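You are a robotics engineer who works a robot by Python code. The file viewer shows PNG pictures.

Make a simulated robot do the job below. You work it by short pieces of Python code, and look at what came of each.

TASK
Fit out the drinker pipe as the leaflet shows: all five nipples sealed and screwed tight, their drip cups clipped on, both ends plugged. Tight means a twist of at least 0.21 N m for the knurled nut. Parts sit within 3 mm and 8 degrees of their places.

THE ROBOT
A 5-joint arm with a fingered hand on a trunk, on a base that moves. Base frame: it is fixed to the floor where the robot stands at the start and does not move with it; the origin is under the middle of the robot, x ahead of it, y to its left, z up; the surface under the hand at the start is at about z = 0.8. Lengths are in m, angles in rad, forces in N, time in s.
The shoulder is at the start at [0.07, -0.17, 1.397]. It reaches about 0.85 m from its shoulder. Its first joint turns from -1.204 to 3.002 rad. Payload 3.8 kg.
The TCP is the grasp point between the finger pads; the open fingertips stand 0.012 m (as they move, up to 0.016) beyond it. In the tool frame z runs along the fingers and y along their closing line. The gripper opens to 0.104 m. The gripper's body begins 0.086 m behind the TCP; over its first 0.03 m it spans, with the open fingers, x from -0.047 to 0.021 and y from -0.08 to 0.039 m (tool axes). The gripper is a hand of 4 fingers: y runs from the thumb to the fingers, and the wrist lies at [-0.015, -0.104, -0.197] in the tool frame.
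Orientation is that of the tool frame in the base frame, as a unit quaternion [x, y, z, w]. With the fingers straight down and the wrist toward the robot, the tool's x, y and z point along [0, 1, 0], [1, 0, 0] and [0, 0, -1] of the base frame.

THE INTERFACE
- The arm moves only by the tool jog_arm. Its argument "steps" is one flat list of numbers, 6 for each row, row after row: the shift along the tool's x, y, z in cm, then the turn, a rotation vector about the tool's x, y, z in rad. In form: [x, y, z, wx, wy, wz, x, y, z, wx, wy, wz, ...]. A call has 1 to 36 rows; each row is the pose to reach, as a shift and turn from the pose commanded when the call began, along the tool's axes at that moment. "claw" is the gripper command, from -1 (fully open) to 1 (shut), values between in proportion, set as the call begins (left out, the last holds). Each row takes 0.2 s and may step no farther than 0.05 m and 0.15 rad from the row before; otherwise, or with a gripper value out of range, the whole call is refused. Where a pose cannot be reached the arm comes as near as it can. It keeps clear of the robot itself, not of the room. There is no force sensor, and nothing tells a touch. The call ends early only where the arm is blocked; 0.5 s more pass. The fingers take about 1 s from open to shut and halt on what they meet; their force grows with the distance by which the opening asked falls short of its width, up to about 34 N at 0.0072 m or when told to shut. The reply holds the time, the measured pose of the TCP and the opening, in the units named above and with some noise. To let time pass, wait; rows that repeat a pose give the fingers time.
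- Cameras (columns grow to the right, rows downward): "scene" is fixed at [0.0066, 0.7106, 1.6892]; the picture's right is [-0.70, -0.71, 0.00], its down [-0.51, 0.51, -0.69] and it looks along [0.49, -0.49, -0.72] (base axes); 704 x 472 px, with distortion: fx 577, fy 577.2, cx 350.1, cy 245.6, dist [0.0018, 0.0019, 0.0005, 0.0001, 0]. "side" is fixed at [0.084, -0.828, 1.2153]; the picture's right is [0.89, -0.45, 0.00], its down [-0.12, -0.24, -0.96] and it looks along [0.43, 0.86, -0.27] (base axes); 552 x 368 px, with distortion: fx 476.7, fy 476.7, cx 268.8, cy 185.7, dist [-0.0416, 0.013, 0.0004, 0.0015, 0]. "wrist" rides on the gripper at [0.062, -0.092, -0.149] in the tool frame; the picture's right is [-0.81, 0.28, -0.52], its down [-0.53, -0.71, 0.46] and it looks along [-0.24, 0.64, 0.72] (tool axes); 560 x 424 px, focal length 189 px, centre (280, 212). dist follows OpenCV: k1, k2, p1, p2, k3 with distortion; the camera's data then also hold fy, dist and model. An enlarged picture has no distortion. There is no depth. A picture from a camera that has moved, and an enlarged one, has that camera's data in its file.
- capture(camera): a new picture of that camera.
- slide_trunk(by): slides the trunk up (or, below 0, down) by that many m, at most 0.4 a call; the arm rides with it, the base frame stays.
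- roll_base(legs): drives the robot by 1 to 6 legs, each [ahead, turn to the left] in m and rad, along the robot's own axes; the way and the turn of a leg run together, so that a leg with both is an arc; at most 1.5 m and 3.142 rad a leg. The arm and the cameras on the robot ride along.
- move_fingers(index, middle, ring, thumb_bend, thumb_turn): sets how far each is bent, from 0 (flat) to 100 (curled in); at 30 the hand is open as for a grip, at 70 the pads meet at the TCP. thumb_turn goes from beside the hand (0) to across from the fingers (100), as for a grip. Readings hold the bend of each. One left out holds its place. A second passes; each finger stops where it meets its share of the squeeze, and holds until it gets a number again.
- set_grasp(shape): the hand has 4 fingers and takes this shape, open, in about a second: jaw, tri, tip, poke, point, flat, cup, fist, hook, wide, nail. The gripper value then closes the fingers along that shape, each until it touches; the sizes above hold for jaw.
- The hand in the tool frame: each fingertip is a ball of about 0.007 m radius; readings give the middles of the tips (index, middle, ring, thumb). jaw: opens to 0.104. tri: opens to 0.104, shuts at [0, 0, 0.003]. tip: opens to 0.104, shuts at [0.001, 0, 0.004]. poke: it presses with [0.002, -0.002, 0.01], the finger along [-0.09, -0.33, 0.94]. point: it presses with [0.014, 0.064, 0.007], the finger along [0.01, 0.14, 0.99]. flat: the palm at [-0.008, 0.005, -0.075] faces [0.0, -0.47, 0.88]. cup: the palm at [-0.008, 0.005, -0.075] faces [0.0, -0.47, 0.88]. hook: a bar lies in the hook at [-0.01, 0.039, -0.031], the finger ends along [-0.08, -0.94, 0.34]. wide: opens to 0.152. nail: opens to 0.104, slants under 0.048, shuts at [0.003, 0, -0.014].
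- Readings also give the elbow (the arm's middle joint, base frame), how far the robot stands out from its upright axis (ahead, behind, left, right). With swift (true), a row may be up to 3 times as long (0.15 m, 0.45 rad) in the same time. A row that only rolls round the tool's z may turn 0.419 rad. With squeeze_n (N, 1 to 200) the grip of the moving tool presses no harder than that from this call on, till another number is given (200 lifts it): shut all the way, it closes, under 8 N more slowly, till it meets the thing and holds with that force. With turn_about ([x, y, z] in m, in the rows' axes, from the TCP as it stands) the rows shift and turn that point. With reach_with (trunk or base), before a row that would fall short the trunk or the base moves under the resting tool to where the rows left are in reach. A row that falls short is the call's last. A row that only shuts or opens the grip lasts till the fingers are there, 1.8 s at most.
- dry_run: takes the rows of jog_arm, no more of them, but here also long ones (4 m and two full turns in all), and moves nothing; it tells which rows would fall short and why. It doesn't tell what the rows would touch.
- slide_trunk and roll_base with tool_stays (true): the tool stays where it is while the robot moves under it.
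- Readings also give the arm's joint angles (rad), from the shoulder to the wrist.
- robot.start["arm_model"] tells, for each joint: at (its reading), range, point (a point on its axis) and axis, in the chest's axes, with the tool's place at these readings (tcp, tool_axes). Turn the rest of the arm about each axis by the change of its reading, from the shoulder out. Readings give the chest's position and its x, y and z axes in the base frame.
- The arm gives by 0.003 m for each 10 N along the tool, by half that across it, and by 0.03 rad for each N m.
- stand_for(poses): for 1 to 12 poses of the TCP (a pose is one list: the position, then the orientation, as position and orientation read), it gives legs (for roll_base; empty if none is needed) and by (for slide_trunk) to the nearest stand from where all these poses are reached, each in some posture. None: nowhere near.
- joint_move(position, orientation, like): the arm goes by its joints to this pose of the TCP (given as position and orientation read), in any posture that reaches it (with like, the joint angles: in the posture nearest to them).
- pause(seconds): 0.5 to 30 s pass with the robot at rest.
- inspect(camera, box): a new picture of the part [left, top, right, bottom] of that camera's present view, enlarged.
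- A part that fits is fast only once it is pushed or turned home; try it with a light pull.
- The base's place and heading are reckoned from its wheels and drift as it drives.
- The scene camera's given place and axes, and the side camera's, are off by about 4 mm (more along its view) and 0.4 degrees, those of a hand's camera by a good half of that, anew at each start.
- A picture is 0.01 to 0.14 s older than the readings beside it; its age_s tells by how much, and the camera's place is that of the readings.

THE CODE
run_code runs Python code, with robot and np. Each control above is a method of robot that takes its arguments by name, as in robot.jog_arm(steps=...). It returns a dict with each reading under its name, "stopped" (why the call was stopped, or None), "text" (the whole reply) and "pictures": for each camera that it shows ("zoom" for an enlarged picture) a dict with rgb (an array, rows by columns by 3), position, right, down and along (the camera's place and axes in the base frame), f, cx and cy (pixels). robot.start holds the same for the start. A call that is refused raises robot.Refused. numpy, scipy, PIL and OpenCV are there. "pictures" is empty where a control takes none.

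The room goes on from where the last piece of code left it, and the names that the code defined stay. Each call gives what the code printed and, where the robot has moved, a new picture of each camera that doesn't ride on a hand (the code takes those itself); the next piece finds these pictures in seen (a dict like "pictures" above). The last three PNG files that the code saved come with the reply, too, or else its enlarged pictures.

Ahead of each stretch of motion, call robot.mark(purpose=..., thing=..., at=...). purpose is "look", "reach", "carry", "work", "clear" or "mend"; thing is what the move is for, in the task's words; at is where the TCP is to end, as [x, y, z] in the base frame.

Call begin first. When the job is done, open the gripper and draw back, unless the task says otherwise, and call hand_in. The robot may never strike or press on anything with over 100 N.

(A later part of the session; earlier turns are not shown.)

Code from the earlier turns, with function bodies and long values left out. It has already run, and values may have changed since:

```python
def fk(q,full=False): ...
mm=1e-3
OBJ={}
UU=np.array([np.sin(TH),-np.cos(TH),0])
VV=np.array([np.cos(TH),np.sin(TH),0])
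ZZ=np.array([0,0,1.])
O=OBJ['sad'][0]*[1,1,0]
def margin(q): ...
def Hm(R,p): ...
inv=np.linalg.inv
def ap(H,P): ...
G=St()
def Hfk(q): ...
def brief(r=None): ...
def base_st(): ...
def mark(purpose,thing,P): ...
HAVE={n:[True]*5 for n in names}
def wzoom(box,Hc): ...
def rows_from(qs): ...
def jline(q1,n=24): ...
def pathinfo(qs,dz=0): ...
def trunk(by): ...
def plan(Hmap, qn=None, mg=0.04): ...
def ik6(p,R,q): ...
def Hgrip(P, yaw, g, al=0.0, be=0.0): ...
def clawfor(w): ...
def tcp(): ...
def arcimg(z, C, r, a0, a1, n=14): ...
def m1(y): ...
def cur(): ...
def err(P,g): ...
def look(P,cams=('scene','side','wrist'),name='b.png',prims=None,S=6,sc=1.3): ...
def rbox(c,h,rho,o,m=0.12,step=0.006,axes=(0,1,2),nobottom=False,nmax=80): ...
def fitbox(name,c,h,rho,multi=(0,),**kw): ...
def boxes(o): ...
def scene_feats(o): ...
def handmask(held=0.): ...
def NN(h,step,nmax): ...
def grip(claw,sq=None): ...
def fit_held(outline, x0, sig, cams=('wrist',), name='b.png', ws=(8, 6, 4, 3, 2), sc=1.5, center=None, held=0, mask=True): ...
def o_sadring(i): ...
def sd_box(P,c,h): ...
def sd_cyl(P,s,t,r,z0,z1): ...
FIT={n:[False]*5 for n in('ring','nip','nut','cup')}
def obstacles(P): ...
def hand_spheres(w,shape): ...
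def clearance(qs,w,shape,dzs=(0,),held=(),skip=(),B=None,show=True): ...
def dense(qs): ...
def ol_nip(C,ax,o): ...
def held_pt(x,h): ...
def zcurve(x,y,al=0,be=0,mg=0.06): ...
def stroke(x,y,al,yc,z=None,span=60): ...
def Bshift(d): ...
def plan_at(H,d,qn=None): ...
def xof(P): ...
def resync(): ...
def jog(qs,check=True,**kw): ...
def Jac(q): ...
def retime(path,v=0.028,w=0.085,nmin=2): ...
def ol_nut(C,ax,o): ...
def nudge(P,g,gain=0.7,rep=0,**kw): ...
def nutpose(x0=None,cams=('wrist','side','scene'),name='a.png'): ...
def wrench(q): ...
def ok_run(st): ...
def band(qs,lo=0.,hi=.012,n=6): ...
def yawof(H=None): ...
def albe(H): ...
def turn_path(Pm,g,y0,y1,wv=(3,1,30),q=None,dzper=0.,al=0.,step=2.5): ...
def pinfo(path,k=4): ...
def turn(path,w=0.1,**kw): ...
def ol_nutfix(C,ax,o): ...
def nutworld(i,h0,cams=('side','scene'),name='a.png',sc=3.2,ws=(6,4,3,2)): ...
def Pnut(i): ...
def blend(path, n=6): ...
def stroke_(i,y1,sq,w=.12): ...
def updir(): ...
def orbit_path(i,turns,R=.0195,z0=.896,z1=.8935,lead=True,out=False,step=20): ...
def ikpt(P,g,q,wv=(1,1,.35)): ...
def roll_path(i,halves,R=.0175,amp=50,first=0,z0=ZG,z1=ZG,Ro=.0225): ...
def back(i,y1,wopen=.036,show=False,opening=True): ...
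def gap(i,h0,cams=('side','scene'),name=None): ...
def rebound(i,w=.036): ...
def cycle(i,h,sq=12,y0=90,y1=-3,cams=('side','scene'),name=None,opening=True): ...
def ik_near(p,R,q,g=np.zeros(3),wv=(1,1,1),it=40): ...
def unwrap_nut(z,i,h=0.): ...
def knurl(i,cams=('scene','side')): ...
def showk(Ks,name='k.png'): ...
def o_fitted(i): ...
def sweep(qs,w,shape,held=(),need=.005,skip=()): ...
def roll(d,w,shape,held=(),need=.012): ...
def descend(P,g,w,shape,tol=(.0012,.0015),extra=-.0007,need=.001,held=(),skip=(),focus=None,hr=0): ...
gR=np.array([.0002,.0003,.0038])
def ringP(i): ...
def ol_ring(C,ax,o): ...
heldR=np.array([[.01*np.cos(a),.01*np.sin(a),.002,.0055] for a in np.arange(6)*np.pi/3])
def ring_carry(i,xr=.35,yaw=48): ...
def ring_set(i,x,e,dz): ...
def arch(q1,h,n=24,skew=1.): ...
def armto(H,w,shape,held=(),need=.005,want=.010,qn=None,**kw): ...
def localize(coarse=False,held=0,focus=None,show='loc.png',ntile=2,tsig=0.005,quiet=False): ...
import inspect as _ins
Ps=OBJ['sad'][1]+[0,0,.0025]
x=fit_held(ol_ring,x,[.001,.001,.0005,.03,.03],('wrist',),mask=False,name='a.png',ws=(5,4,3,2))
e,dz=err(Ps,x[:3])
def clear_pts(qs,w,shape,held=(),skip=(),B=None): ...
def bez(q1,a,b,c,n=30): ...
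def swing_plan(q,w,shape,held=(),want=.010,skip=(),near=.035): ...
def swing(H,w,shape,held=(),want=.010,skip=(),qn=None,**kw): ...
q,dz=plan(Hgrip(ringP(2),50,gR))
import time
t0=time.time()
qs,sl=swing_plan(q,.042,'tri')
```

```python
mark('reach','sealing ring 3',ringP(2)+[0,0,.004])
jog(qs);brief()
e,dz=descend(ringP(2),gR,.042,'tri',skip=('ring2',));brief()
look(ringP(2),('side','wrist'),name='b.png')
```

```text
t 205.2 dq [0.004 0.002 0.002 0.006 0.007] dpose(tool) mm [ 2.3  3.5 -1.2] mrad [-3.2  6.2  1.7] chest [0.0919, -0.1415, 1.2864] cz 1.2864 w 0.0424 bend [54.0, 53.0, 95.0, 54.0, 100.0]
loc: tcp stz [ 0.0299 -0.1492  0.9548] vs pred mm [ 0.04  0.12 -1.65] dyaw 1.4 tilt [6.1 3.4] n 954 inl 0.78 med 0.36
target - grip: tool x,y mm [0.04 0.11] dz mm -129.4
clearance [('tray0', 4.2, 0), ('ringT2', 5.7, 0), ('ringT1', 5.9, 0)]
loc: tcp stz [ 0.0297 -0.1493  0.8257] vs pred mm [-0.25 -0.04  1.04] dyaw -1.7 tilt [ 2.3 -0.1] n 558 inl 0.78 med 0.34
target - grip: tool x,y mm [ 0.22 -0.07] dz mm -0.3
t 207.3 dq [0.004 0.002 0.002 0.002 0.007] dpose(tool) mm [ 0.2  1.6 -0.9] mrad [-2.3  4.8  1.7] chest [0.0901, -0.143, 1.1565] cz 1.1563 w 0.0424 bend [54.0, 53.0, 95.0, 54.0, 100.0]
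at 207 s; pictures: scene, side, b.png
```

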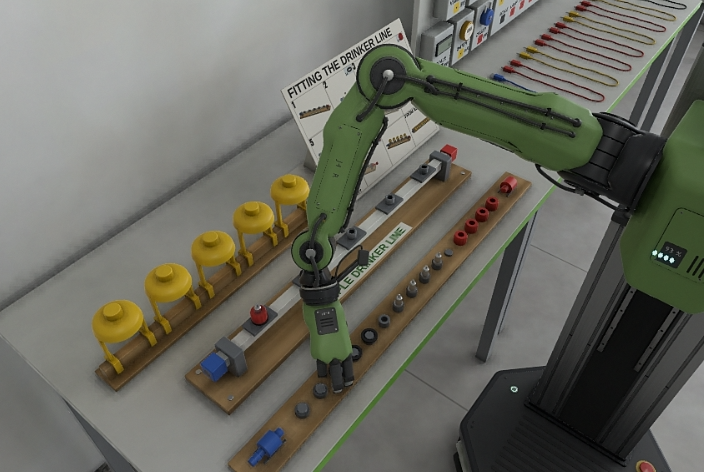

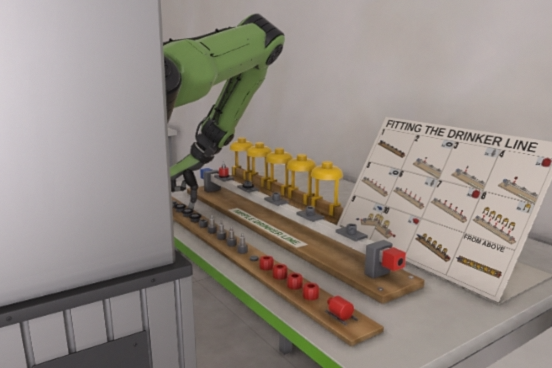

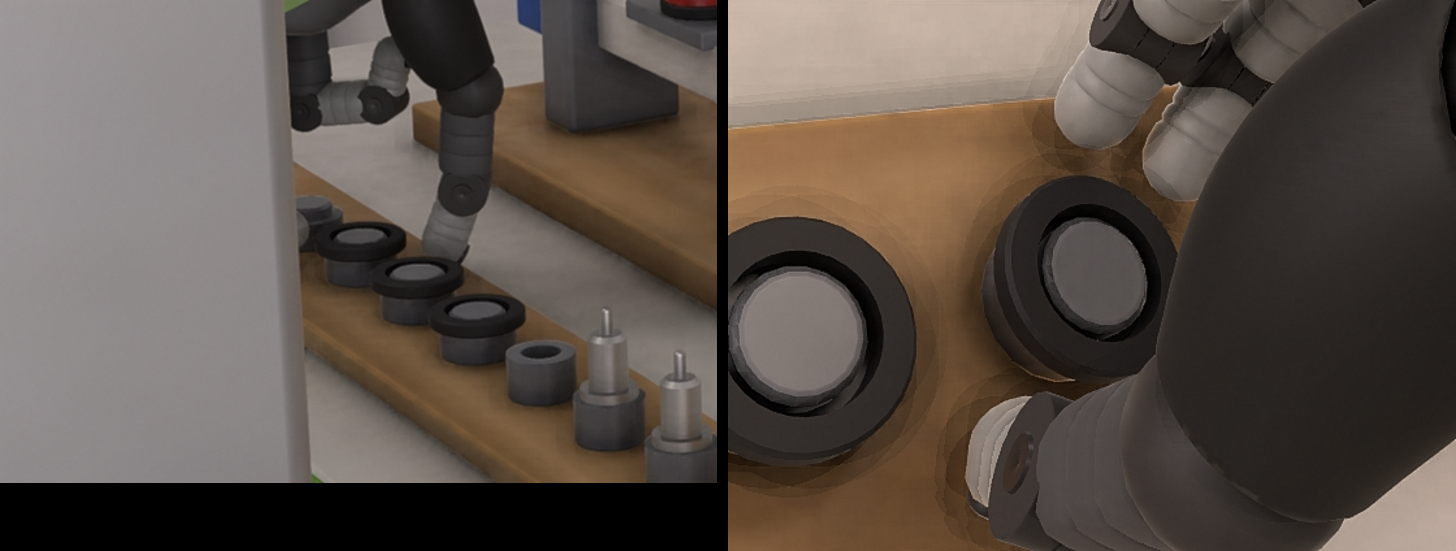

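```python
def feas(P,yaw,g,xr,al=0):
    r=plan_at(Hgrip(P,yaw,g,al),xof(P)-xr)
    return None if r is None else (round(float(margin(r[0])),2),round(float(G.cz+r[1]),3))
for xr in(.22,.25,.28,.30,.32,.35,.40,.45):
    print('pipe',xr,[(y,feas(OBJ['sad'][2],y,gR,xr)) for y in(25,35,42,48,55,65)])
for xr in(.28,.32,.36,.40,.45,.48,.50,.52,.55):
    print('tray',xr,[(y,feas(ringP(3),y,gR,xr)) for y in(25,40,50,60,70)])
```

```text
pipe 0.22 [(25, (0.11, 1.403)), (35, (0.07, 1.388)), (42, None), (48, None), (55, None), (65, None)]
pipe 0.25 [(25, (0.13, 1.389)), (35, (0.09, 1.375)), (42, (0.06, 1.366)), (48, None), (55, None), (65, None)]
pipe 0.28 [(25, (0.15, 1.373)), (35, (0.11, 1.36)), (42, (0.09, 1.35)), (48, (0.07, 1.343)), (55, None), (65, None)]
pipe 0.3 [(25, (0.16, 1.361)), (35, (0.13, 1.348)), (42, (0.11, 1.339)), (48, (0.09, 1.331)), (55, (0.06, 1.322)), (65, None)]
pipe 0.32 [(25, (0.17, 1.348)), (35, (0.15, 1.335)), (42, (0.13, 1.326)), (48, (0.11, 1.318)), (55, (0.08, 1.309)), (65, None)]
pipe 0.35 [(25, (0.19, 1.327)), (35, (0.17, 1.314)), (42, (0.15, 1.304)), (48, (0.14, 1.295)), (55, (0.11, 1.285)), (65, (0.08, 1.272))]
pipe 0.4 [(25, (0.23, 1.287)), (35, (0.22, 1.271)), (42, (0.2, 1.259)), (48, (0.19, 1.248)), (55, (0.18, 1.235)), (65, (0.15, 1.217))]
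pipe 0.45 [(25, (0.26, 1.236)), (35, (0.27, 1.216)), (42, (0.26, 1.199)), (48, (0.26, 1.183)), (55, (0.26, 1.162)), (65, (0.25, 1.129))]
tray 0.28 [(25, (0.13, 1.307)), (40, (0.09, 1.299)), (50, (0.05, 1.293)), (60, None), (70, None)]
tray 0.32 [(25, (0.17, 1.281)), (40, (0.13, 1.276)), (50, (0.11, 1.27)), (60, (0.08, 1.264)), (70, (0.05, 1.259))]
tray 0.36 [(25, (0.21, 1.254)), (40, (0.18, 1.248)), (50, (0.16, 1.243)), (60, (0.14, 1.236)), (70, (0.11, 1.229))]
tray 0.4 [(25, (0.24, 1.223)), (40, (0.23, 1.217)), (50, (0.22, 1.209)), (60, (0.2, 1.2)), (70, (0.18, 1.191))]
tray 0.45 [(25, (0.29, 1.18)), (40, (0.3, 1.168)), (50, (0.3, 1.156)), (60, (0.3, 1.141)), (70, (0.29, 1.125))]
tray 0.48 [(25, (0.32, 1.151)), (40, (0.35, 1.131)), (50, (0.36, 1.113)), (60, (0.37, 1.092)), (70, (0.34, 1.066))]
tray 0.5 [(25, (0.35, 1.129)), (40, (0.38, 1.102)), (50, (0.38, 1.078)), (60, (0.34, 1.046)), (70, (0.28, 1.001))]
tray 0.52 [(25, (0.36, 1.104)), (40, (0.35, 1.067)), (50, (0.31, 1.032)), (60, (0.26, 0.971)), (70, None)]
tray 0.55 [(25, (0.27, 1.059)), (40, (0.24, 0.992)), (50, None), (60, None), (70, None)]
at 207 s; pictures: none, as the robot has not moved
```

```python
def ring_carry(i,xr=.38,yaw=48):
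    grip(1,8);HAVE['ring'][i]=False;g=ap(inv(cur()),ringP(i))
    Ps=OBJ['sad'][i]+[0,0,.0025];mark('carry','sealing ring %d'%(i+1),Ps-[0,0,.005])
    d=xof(Ps)-xr;q,dz=plan_at(Hgrip(Ps,yaw,g),d);print('drive',d,'dz',dz)
    trunk(dz+.014)
    roll(d,.026,'tri',heldR)
    localize(coarse=abs(d)>.004,held=24,ntile=3,show=None,tsig=.003)
    x=fit_held(ol_ring,np.r_[.003,.0006,.0026,0,0],[.002,.002,.0007,.06,.06],('wrist',),mask=False,name='a.png')
    assert np.abs(x[3:]).max()<.12
    swing(Hgrip(Ps,yaw,x[:3]),.026,'tri',heldR);brief()
    localize(focus=OBJ['sad'][i],held=24,ntile=2,show=None)
    x=fit_held(ol_ring,x,[.001,.001,.0005,.03,.03],('wrist',),mask=False,name='a.png',ws=(5,4,3,2));e,dz=err(Ps,x[:3])
    return x,e,dz
x,e,dz=ring_carry(2,.39)
```

```text
grip t 208.6 w 0.0257 bend [61.0, 62.0, 96.0, 60.0, 100.0] tips [[0.0077, 0.0184, 0.0038], [-0.009, 0.0176, 0.0039], [-0.0251, -0.007, -0.0564], [-0.0004, -0.0204, 0.0032]]
drive -0.1703739227312835 dz 0.105272739386545
base s,t,h [ 0.6489 -0.5284 90.2672] [0.1161, -0.3077, 1.711]
loc: tcp stz [ 0.1984 -0.1496  0.9434] vs pred mm [ 1.57  1.03 -1.56] dyaw -0.8 tilt [4.3 3.5] n 1034 inl 0.76 med 0.45
held: mm [ 2.21 -0.39  2.38] lean deg [1.5 0.5] n 47/48 inl 0.91 sd [0.16 0.27 0.44 4.23 4.65]
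swing (0.015, 0, 1) rows 8 slack 0.1 clear 9.3 sad2 start 83.0 max tilt 0.8
t 214.5 dq [-0.001  0.     0.001  0.005  0.007] dpose(tool) mm [ 2.2 -1.8  2.5] mrad [-2.4 11.4  1.8] chest [0.1136, -0.3087, 1.2758] cz 1.2755 w 0.0223 bend [62.0, 62.0, 100.0, 62.0, 100.0]
loc: tcp stz [0.2604 0.0015 0.9092] vs pred mm [2.33 0.29 0.04] dyaw -1.8 tilt [5.5 7.7] n 1189 inl 0.86 med 0.31
held: mm [ 2.   -0.3   2.41] lean deg [1.8 0.7] n 48/48 inl 0.83 sd [0.14 0.22 0.36 3.77 4.28]
target - grip: tool x,y mm [-1.33  1.68] dz mm -13.7
at 215 s; pictures: scene, side, a.png
```

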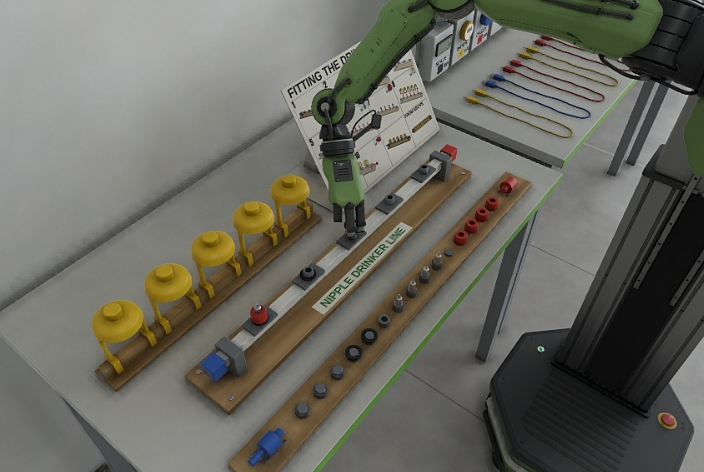

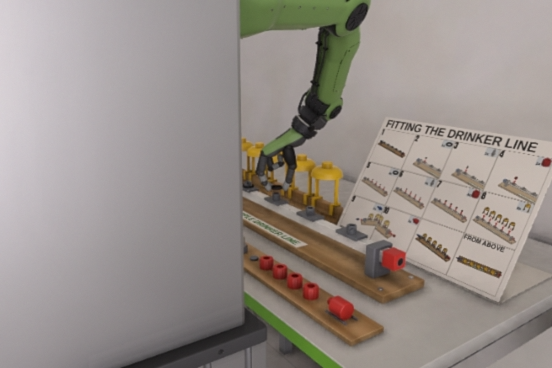

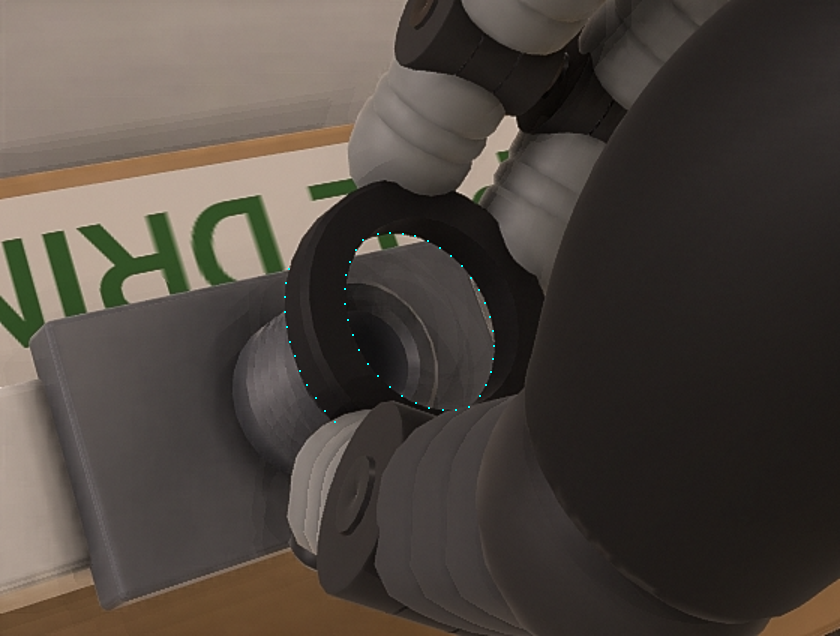

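```python
ring_set(2,x,e,dz);brief()
```

```text
nudge dq [ 0.0022  0.0042 -0.0007  0.0013  0.0047] z moves mm 1.7
loc: tcp stz [0.2581 0.0009 0.9107] vs pred mm [-0.43 -0.28 -0.22] dyaw -0.3 tilt [3.4 8.6] n 1201 inl 0.86 med 0.31
target - grip: tool x,y mm [-0.   -0.32] dz mm -15.2
loc: tcp stz [0.2578 0.0009 0.887 ] vs pred mm [-0.28  0.03  1.53] dyaw -0.3 tilt [2.9 4.9] n 1084 inl 0.87 med 0.32
target - grip: tool x,y mm [ 0.23 -0.49] dz mm 8.5
t 216.2 dq [-0.    -0.001  0.003  0.001  0.005] dpose(tool) mm [ 2.2  1.5 -0.3] mrad [-2.4  7.2  1.8] chest [0.1141, -0.3077, 1.2501] cz 1.2503 w 0.0224 bend [62.0, 63.0, 100.0, 61.0, 100.0]
at 216 s; pictures: scene, side, b.png
```

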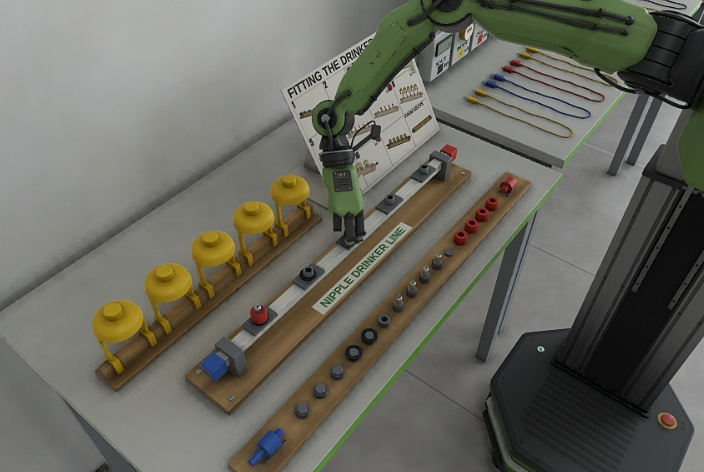

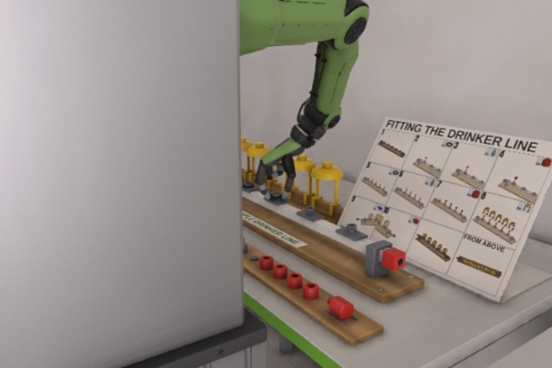

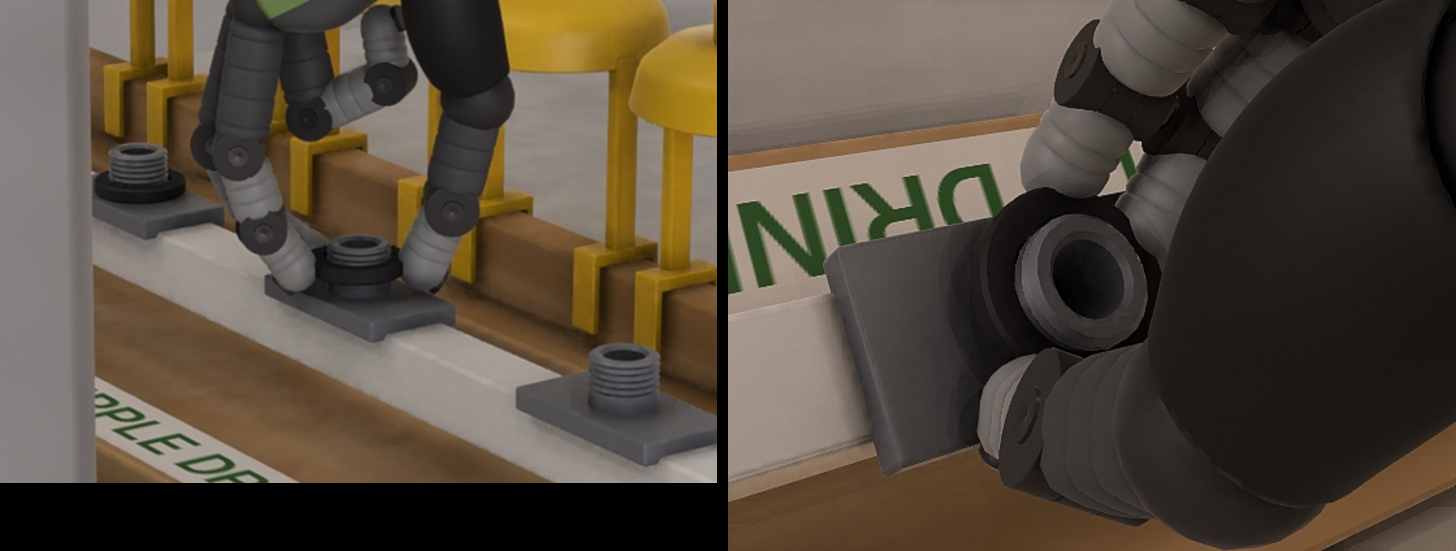

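```python
def fetch(P,yaw,g,xr,w,shape,skip=(),tol=(.0016,.002),held=(),want=.010,extra=-.0007,**kw):
    d=xof(P)-xr
    if abs(d)<.015: d=0
    q,dz=plan_at(Hgrip(P,yaw,g),d);print('drive',round(d,4),'dz',round(dz,4));assert dz<-.02
    qs,sl=swing_plan(q,w,shape,held,want);assert sl>-.002
    jog(qs,**kw);roll(d,w,shape,held)
    localize(coarse=abs(d)>.004,focus=P,ntile=3,show=None,tsig=.003);e,dz=err(P,g)
    if abs(e[0])>tol[0] or abs(e[1])>tol[1]: dz=nudge(P,g,gain=.85)
    c=clearance([G.q],w,shape,dzs=np.linspace(0,dz+extra,14),held=held,skip=skip);assert c>.001,c
    trunk(dz+extra);localize(focus=P,ntile=2,show=None);return err(P,g)
mark('clear','sealing ring 3',cur()[:3,3])
grip(clawfor(.042));FIT['ring'][2]=True;HAVE['sad'][2]=False
look(OBJ['sad'][2]-[0,0,.008],('side','wrist'),name='a.png')
mark('reach','sealing ring 4',ringP(3)+[0,0,.004])
e,dz=fetch(ringP(3),50,gR,.42,.042,'tri',skip=('ring3',));brief()
look(ringP(3),('scene','wrist'),name='b.png')
```

```text
grip t 217.7 w 0.0437 bend [54.0, 51.0, 95.0, 54.0, 100.0] tips [[0.0095, 0.027, 0.0044], [-0.009, 0.0321, 0.0046], [-0.0246, -0.0078, -0.0569], [0.0006, -0.0286, 0.0032]]
drive 0.1544 dz -0.0597
swing (0.015, 0.06, 0) rows 9 slack 0.7 clear 2.0 plate2 start -0.2 max tilt 2.9
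base s,t,h [ 0.4951 -0.5272 89.9872] [0.0917, -0.1536, 1.711]
loc: tcp stz [ 0.0767 -0.1478  0.8831] vs pred mm [-0.43 -0.52 -2.01] dyaw 4.4 tilt [4.1 1.5] n 882 inl 0.75 med 0.40
target - grip: tool x,y mm [0.34 1.65] dz mm -57.7
clearance [('ringT3', 4.1, 0), ('tray0', 4.2, 0), ('ringT2', 5.6, 0)]
loc: tcp stz [ 0.0758 -0.1478  0.825 ] vs pred mm [-0.87  0.05  0.36] dyaw -1.3 tilt [7.4 0.9] n 517 inl 0.75 med 0.41
target - grip: tool x,y mm [1.04 1.12] dz mm 0.3
t 223.3 dq [-0.001 -0.002  0.004 -0.    -0.003] dpose(tool) mm [1.7 2.6 1. ] mrad [-4.   1.1 -3.9] chest [0.0933, -0.1559, 1.1927] cz 1.1919 w 0.042 bend [54.0, 54.0, 95.0, 54.0, 100.0]
at 223 s; pictures: scene, side, a.png, b.png
```

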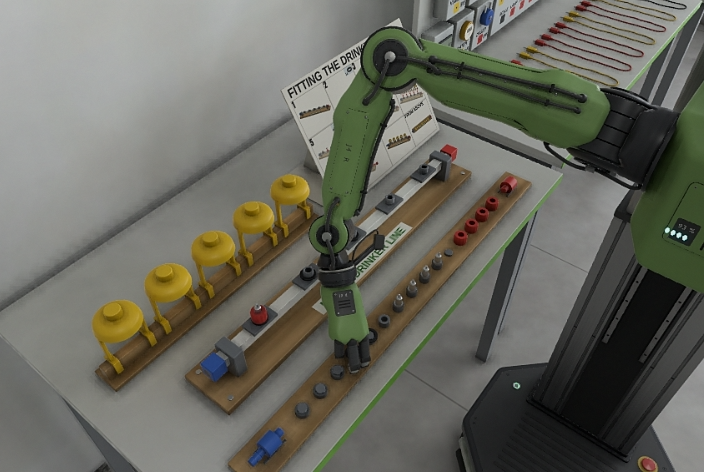

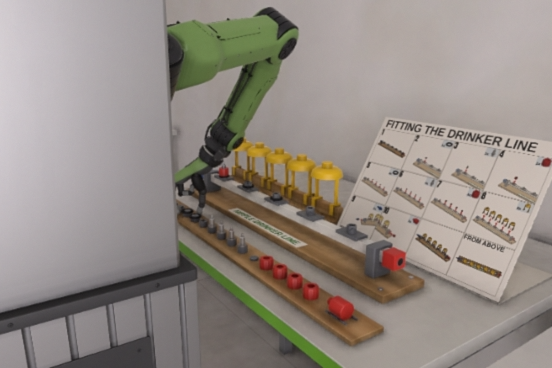

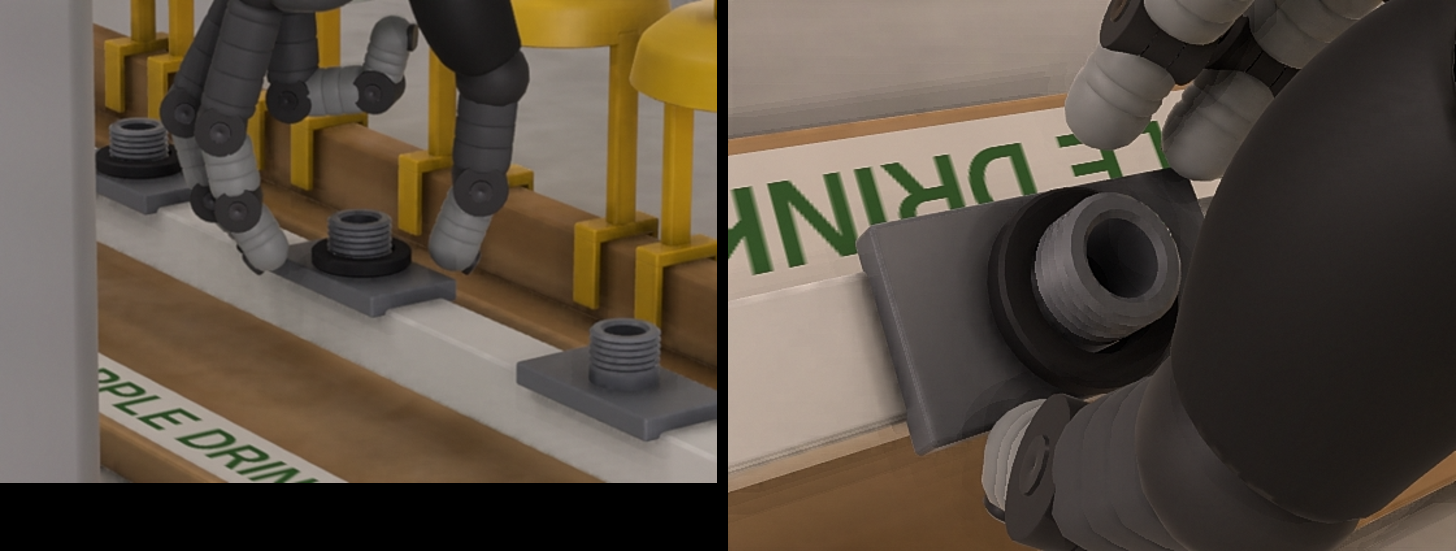

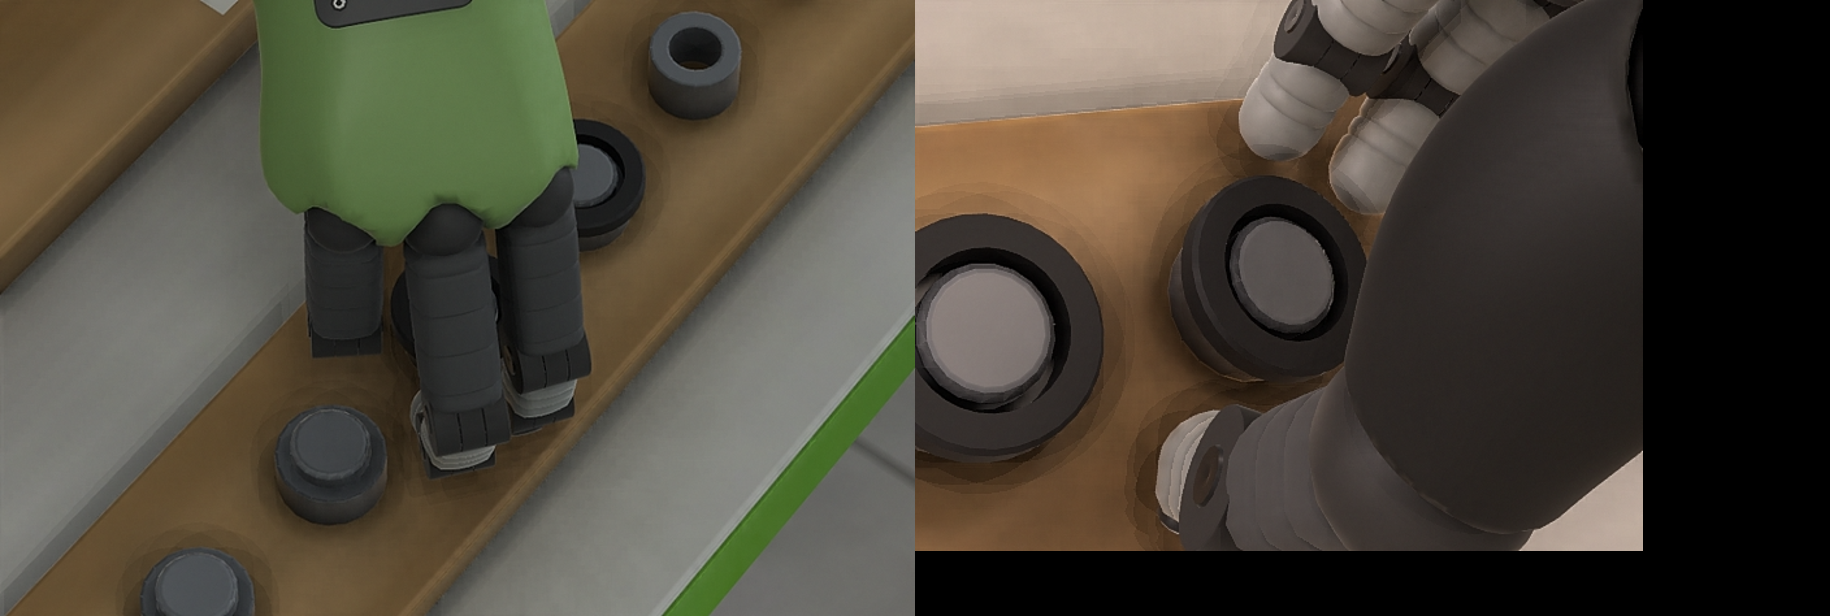

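```python
def ring_carry(i,xr=.38,yaw=48,bias=(-.002,0)):
    grip(1,8);HAVE['ring'][i]=False;g=ap(inv(cur()),ringP(i))
    Ps=OBJ['sad'][i]+[0,0,.0025];mark('carry','sealing ring %d'%(i+1),Ps-[0,0,.005])
    d=xof(Ps)-xr;q,dz=plan_at(Hgrip(Ps,yaw,g),d);print('drive',d,'dz',dz)
    trunk(dz+.016)
    roll(d,.026,'tri',heldR)
    localize(coarse=abs(d)>.004,held=24,ntile=3,show=None,tsig=.003)
    x=fit_held(ol_ring,np.r_[.003,.0006,.0026,0,0],[.002,.002,.0007,.06,.06],('wrist',),mask=False,name='a.png')
    assert np.abs(x[3:]).max()<.12
    swing(Hgrip(Ps+bias[0]*UU+bias[1]*VV,yaw,x[:3]),.026,'tri',heldR);brief()
    localize(focus=OBJ['sad'][i],held=24,ntile=2,show=None)
    x=fit_held(ol_ring,x,[.001,.001,.0005,.03,.03],('wrist',),mask=False,name='a.png',ws=(5,4,3,2));e,dz=err(Ps,x[:3])
    return x,e,dz
x,e,dz=ring_carry(3,.40)
```

```text
grip t 224.6 w 0.0253 bend [60.0, 61.0, 96.0, 61.0, 100.0] tips [[0.0075, 0.0197, 0.0038], [-0.009, 0.0192, 0.0029], [-0.0254, -0.008, -0.0567], [0.0001, -0.019, 0.0037]]
drive -0.294924372748414 dz 0.0630479161939761
base s,t,h [ 0.793  -0.5244 90.2084] [0.1321, -0.4468, 1.712]
loc: tcp stz [ 0.3716 -0.1485  0.9038] vs pred mm [-0.31 -0.91 -0.27] dyaw 0.8 tilt [2.9 1.9] n 878 inl 0.84 med 0.37
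held: mm [2.82 1.15 2.54] lean deg [ 2.2 -1.1] n 48/48 inl 0.90 sd [0.15 0.23 0.38 4.01 4.09]
swing (0, 0, 1) rows 7 slack 2.3 clear 12.3 sad3 start 42.4 max tilt 0.2
t 230.2 dq [ 0.001 -0.006  0.009 -0.001 -0.006] dpose(tool) mm [1.5 1.5 0.9] mrad [-6.7  4.6 -4.2] chest [0.133, -0.4479, 1.2709] cz 1.2709 w 0.0227 bend [60.0, 62.0, 100.0, 62.0, 100.0]
loc: tcp stz [0.3872 0.0018 0.919 ] vs pred mm [ 0.52 -0.97 -0.79] dyaw 0.3 tilt [5.6 1.1] n 1371 inl 0.90 med 0.28
held: mm [2.77 1.25 2.67] lean deg [ 2.2 -1. ] n 46/48 inl 0.83 sd [0.13 0.21 0.34 3.82 3.7 ]
target - grip: tool x,y mm [ 0.5  -1.82] dz mm -23.3
at 230 s; pictures: scene, side, a.png
```

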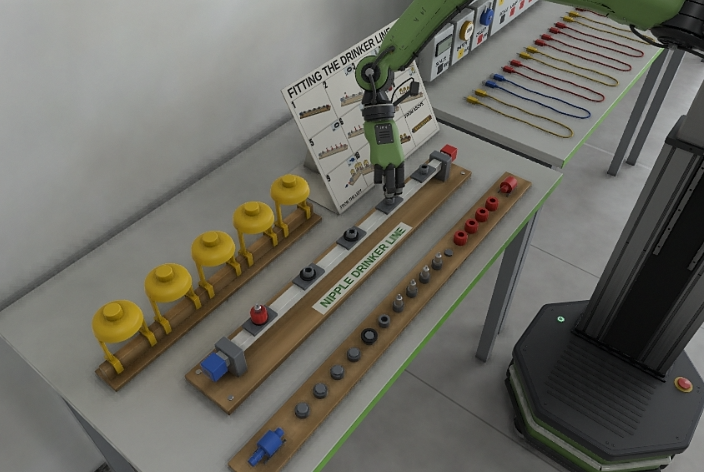

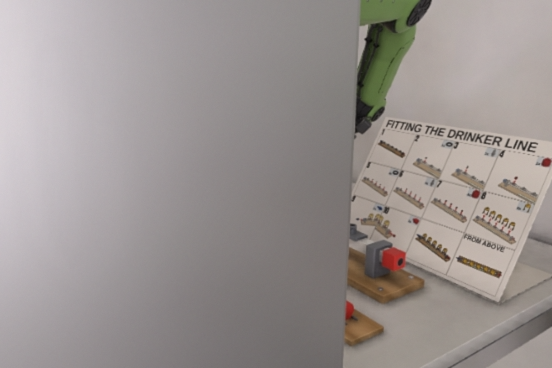

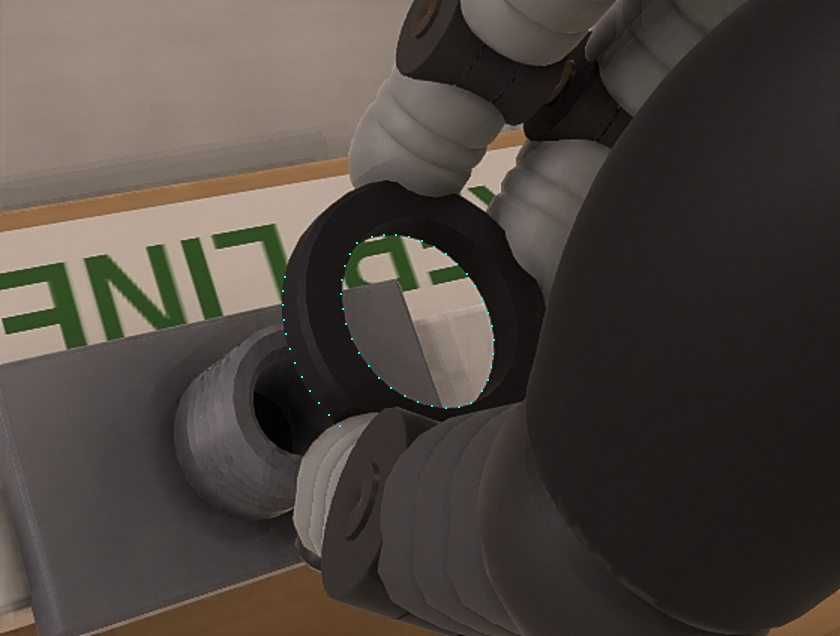

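```python
def cams_(): return ('side','wrist') if base_st()[0]<.68 else ('scene','wrist')
def ring_set(i,x,e,dz):
    Ps=OBJ['sad'][i]+[0,0,.0025]
    if np.hypot(*e)>.0008:
        nudge(Ps,x[:3],gain=.9);localize(focus=OBJ['sad'][i],held=24,ntile=2,show=None);e,dz=err(Ps,x[:3])
    assert np.hypot(*e)<.0012
    trunk(dz-.0100);localize(focus=OBJ['sad'][i],held=24,ntile=2,show=None);e,dz=err(Ps,x[:3])
    look(OBJ['sad'][i],cams_(),name='b.png')
    assert dz>.007
ring_set(3,x,e,dz);brief()
```

```text
nudge dq [-0.0017 -0.0031 -0.002   0.0016 -0.0035] z moves mm -1.0
loc: tcp stz [0.3882 0.003  0.9187] vs pred mm [-0.46  0.3   0.6 ] dyaw 0.2 tilt [5.2 1.1] n 1371 inl 0.89 med 0.29
target - grip: tool x,y mm [ 0.59 -0.26] dz mm -23.0
loc: tcp stz [0.3881 0.0028 0.8862] vs pred mm [-0.01 -0.21  0.51] dyaw -0.6 tilt [ 3.9 -0.4] n 1109 inl 0.88 med 0.30
target - grip: tool x,y mm [ 0.47 -0.43] dz mm 9.5
t 232.1 dq [ 0.001 -0.005  0.009 -0.005 -0.004] dpose(tool) mm [ 2.6 -0.6  0.9] mrad [-2.9  2.3 -4.2] chest [0.1317, -0.4465, 1.2391] cz 1.2380 w 0.0229 bend [61.0, 62.0, 100.0, 62.0, 100.0]
at 232 s; pictures: scene, side, b.png
```

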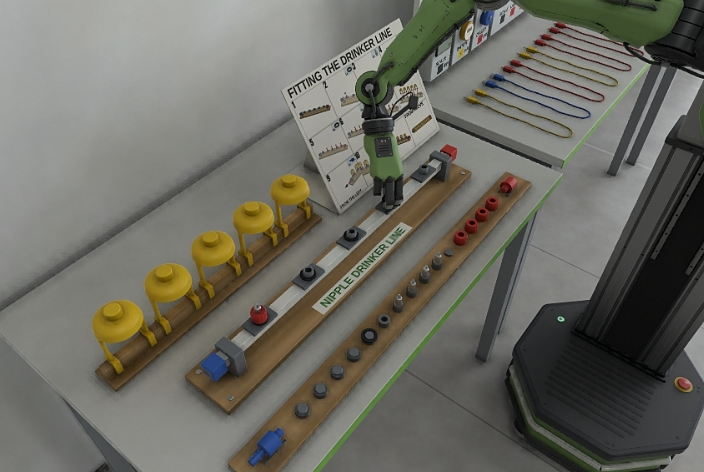

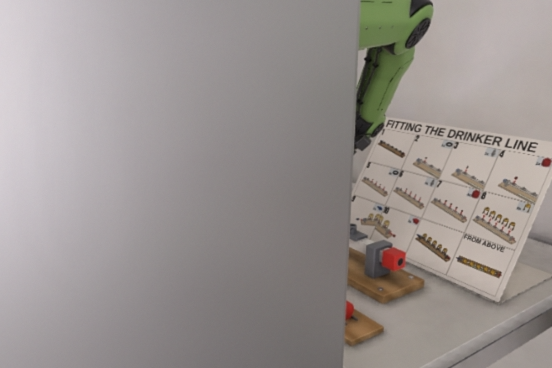

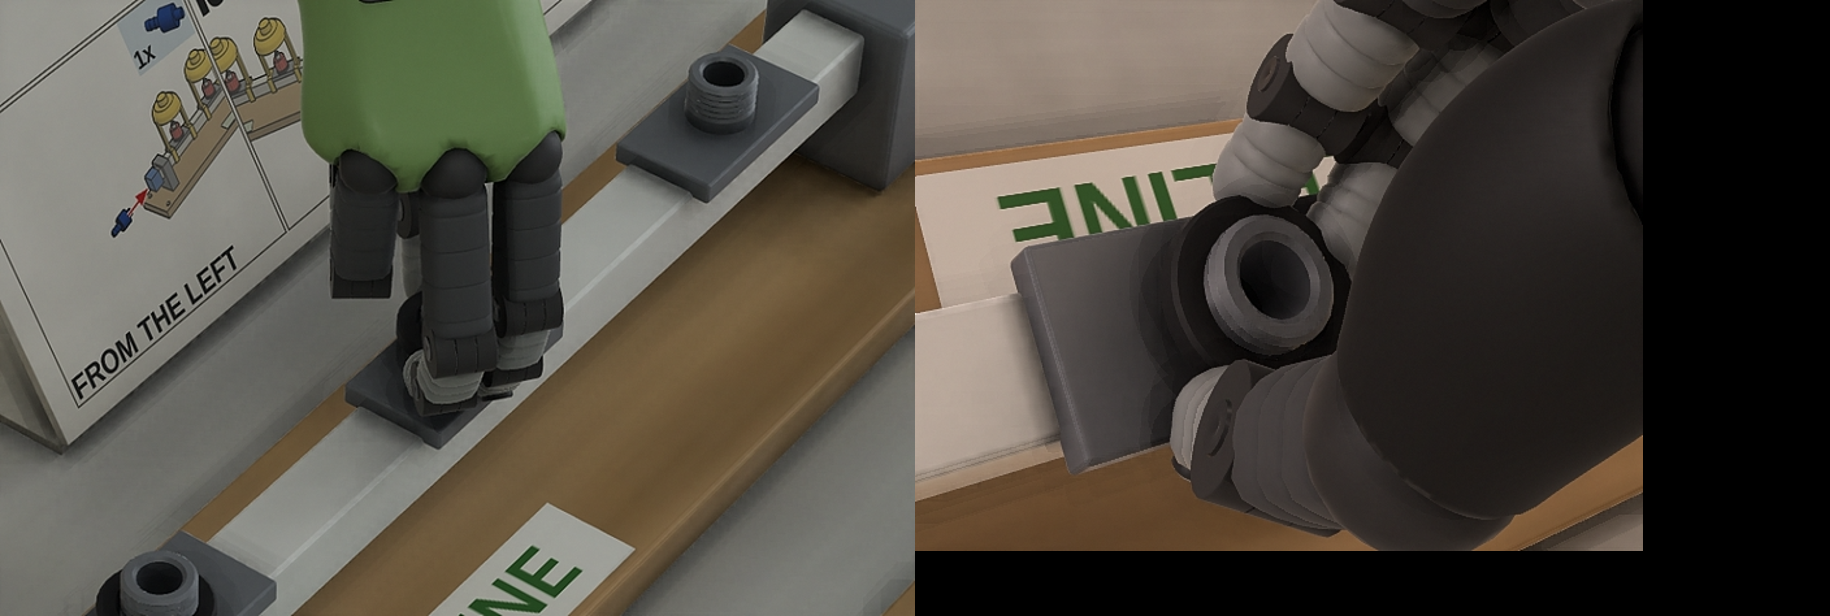

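```python
mark('clear','sealing ring 4',cur()[:3,3])
grip(clawfor(.042));FIT['ring'][3]=True;HAVE['sad'][3]=False
look(OBJ['sad'][3]-[0,0,.008],cams_(),name='a.png')
mark('reach','sealing ring 5',ringP(4)+[0,0,.004])
e,dz=fetch(ringP(4),50,gR,.43,.042,'tri',skip=('ring4',));brief()
look(ringP(4),cams_(),name='b.png')
```

```text
grip t 233.6 w 0.0448 bend [54.0, 49.0, 95.0, 54.0, 100.0] tips [[0.009, 0.0281, 0.0042], [-0.0092, 0.0335, 0.0035], [-0.0248, -0.0068, -0.0554], [0.0001, -0.0291, 0.0029]]
drive 0.2394 dz -0.0566
swing (0.08, 0, 1) rows 9 slack 3.7 clear 1.6 plate3 start -0.8 max tilt 3.1
base s,t,h [ 0.5589 -0.527  90.0678] [0.1011, -0.2145, 1.707]
loc: tcp stz [ 0.1242 -0.1456  0.8808] vs pred mm [-3.96  1.08 -1.24] dyaw 3.7 tilt [6.  2.1] n 760 inl 0.76 med 0.41
target - grip: tool x,y mm [0.61 4.36] dz mm -55.4
nudge dq [ 0.0053  0.0083  0.0079 -0.0057  0.0096] z moves mm 2.7
clearance [('tray0', 4.1, 0), ('ringT4', 5.1, 0), ('ringT3', 5.8, 0)]
loc: tcp stz [ 0.1207 -0.1486  0.8246] vs pred mm [-1.49  0.17 -0.11] dyaw -0.9 tilt [6.1 2.7] n 518 inl 0.76 med 0.42
target - grip: tool x,y mm [ 1.35 -0.17] dz mm 0.8
t 240.1 dq [-0.    -0.006  0.003  0.007 -0.005] dpose(tool) mm [ 0.3  0.1 -0.4] mrad [-4.5  3.7 -4.3] chest [0.1003, -0.2134, 1.1774] cz 1.1792 w 0.0423 bend [54.0, 54.0, 95.0, 54.0, 100.0]
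at 240 s; pictures: scene, side, a.png, b.png
```

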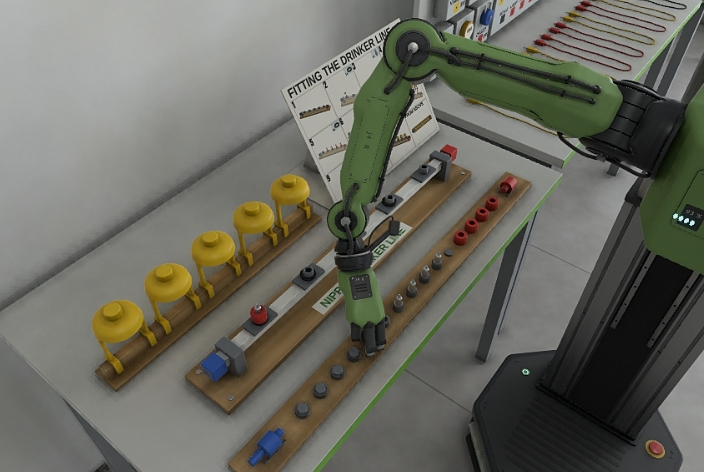

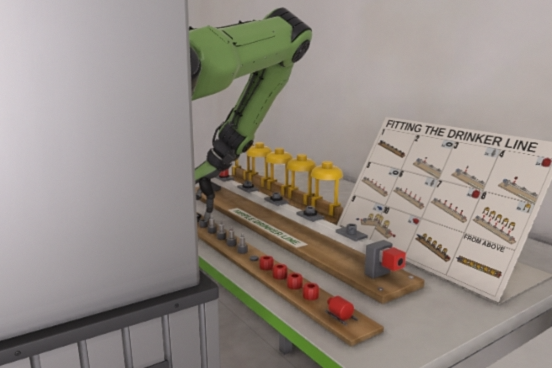

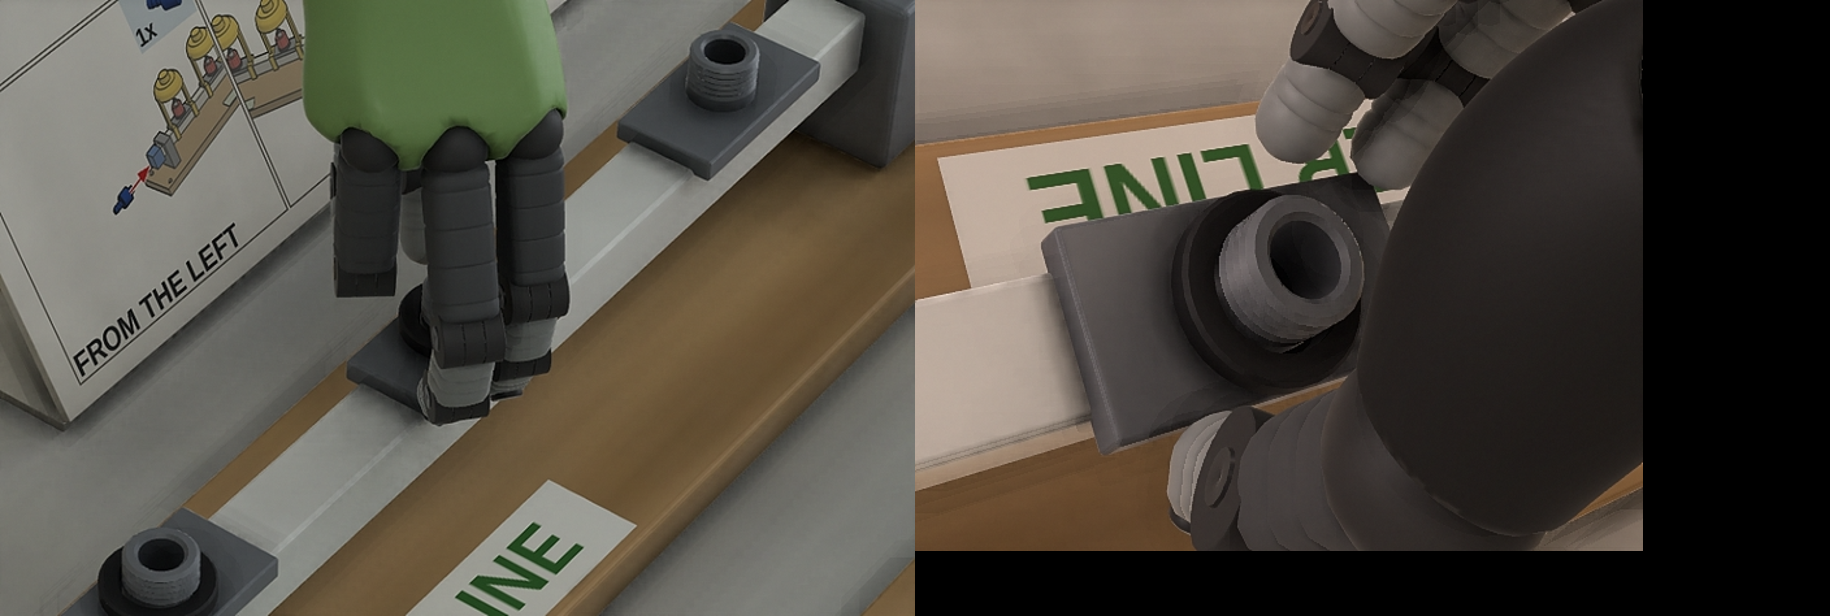

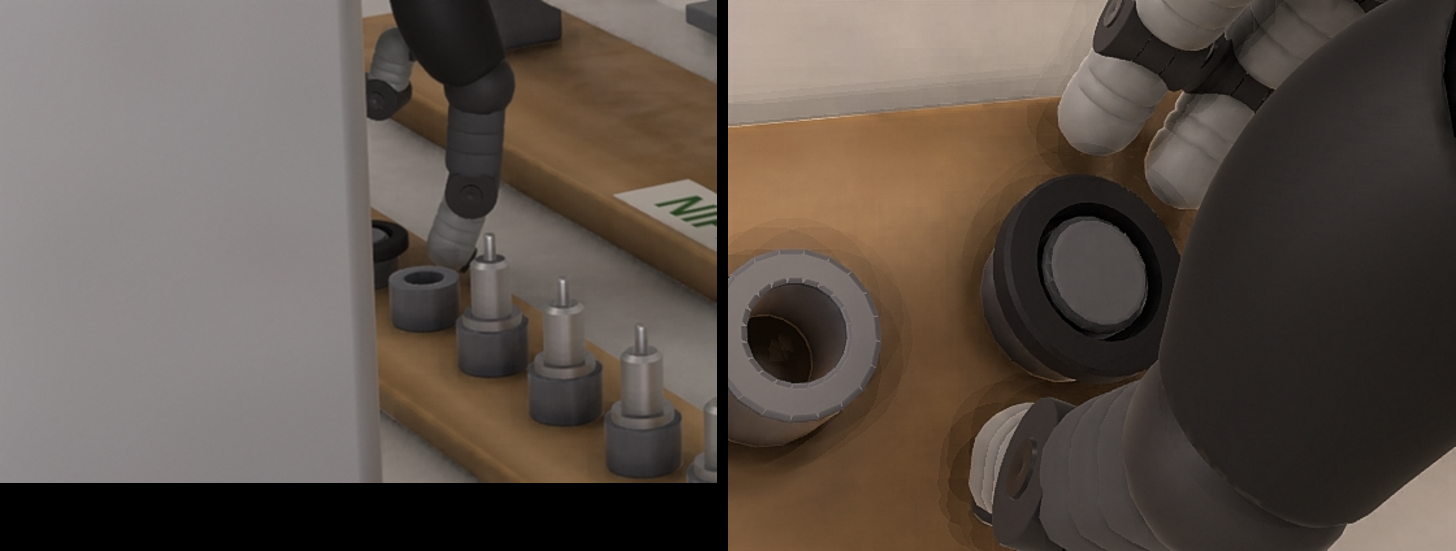

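```python
assert 'leaf' in _ins.getsource(obstacles)
x,e,dz=ring_carry(4,.385,bias=(-.001,0))
```

```text
grip t 241.8 w 0.0235 bend [61.0, 62.0, 99.0, 62.0, 100.0] tips [[0.0079, 0.0202, 0.0029], [-0.0091, 0.0173, 0.0042], [-0.0249, -0.007, -0.0613], [-0.0007, -0.0188, 0.0031]]
drive -0.3530058661243469 dz 0.09182773370681306
base s,t,h [ 0.9036 -0.5206 90.4691] [0.1487, -0.5529, 1.711]
loc: tcp stz [ 0.4702 -0.1513  0.9314] vs pred mm [ 0.99 -3.81 -1.03] dyaw 2.0 tilt [6.8 3.3] n 1103 inl 0.82 med 0.38
held: mm [2.88 1.06 1.9 ] lean deg [ 1.6 -0.3] n 48/48 inl 0.92 sd [0.14 0.22 0.37 3.99 4.  ]
swing (0, 0.02, 1) rows 8 slack 1.3 clear 11.3 sad4 start 90.8 max tilt 1.1
t 248.3 dq [-0.004 -0.002  0.004  0.006 -0.007] dpose(tool) mm [3.6 0.4 3.4] mrad [-3.7  6.4 -8.8] chest [0.1505, -0.557, 1.2867] cz 1.2870 w 0.0232 bend [61.0, 62.0, 100.0, 62.0, 100.0]
loc: tcp stz [0.5189 0.001  0.9106] vs pred mm [ 1.29 -1.72  0.36] dyaw 3.8 tilt [4.7 3.1] n 991 inl 0.87 med 0.28
held: mm [2.97 1.   1.74] lean deg [ 1.8 -0.4] n 47/48 inl 0.72 sd [0.12 0.2  0.33 4.03 4.32]
target - grip: tool x,y mm [-1.45 -1.01] dz mm -15.8
at 248 s; pictures: scene, side, a.png
```

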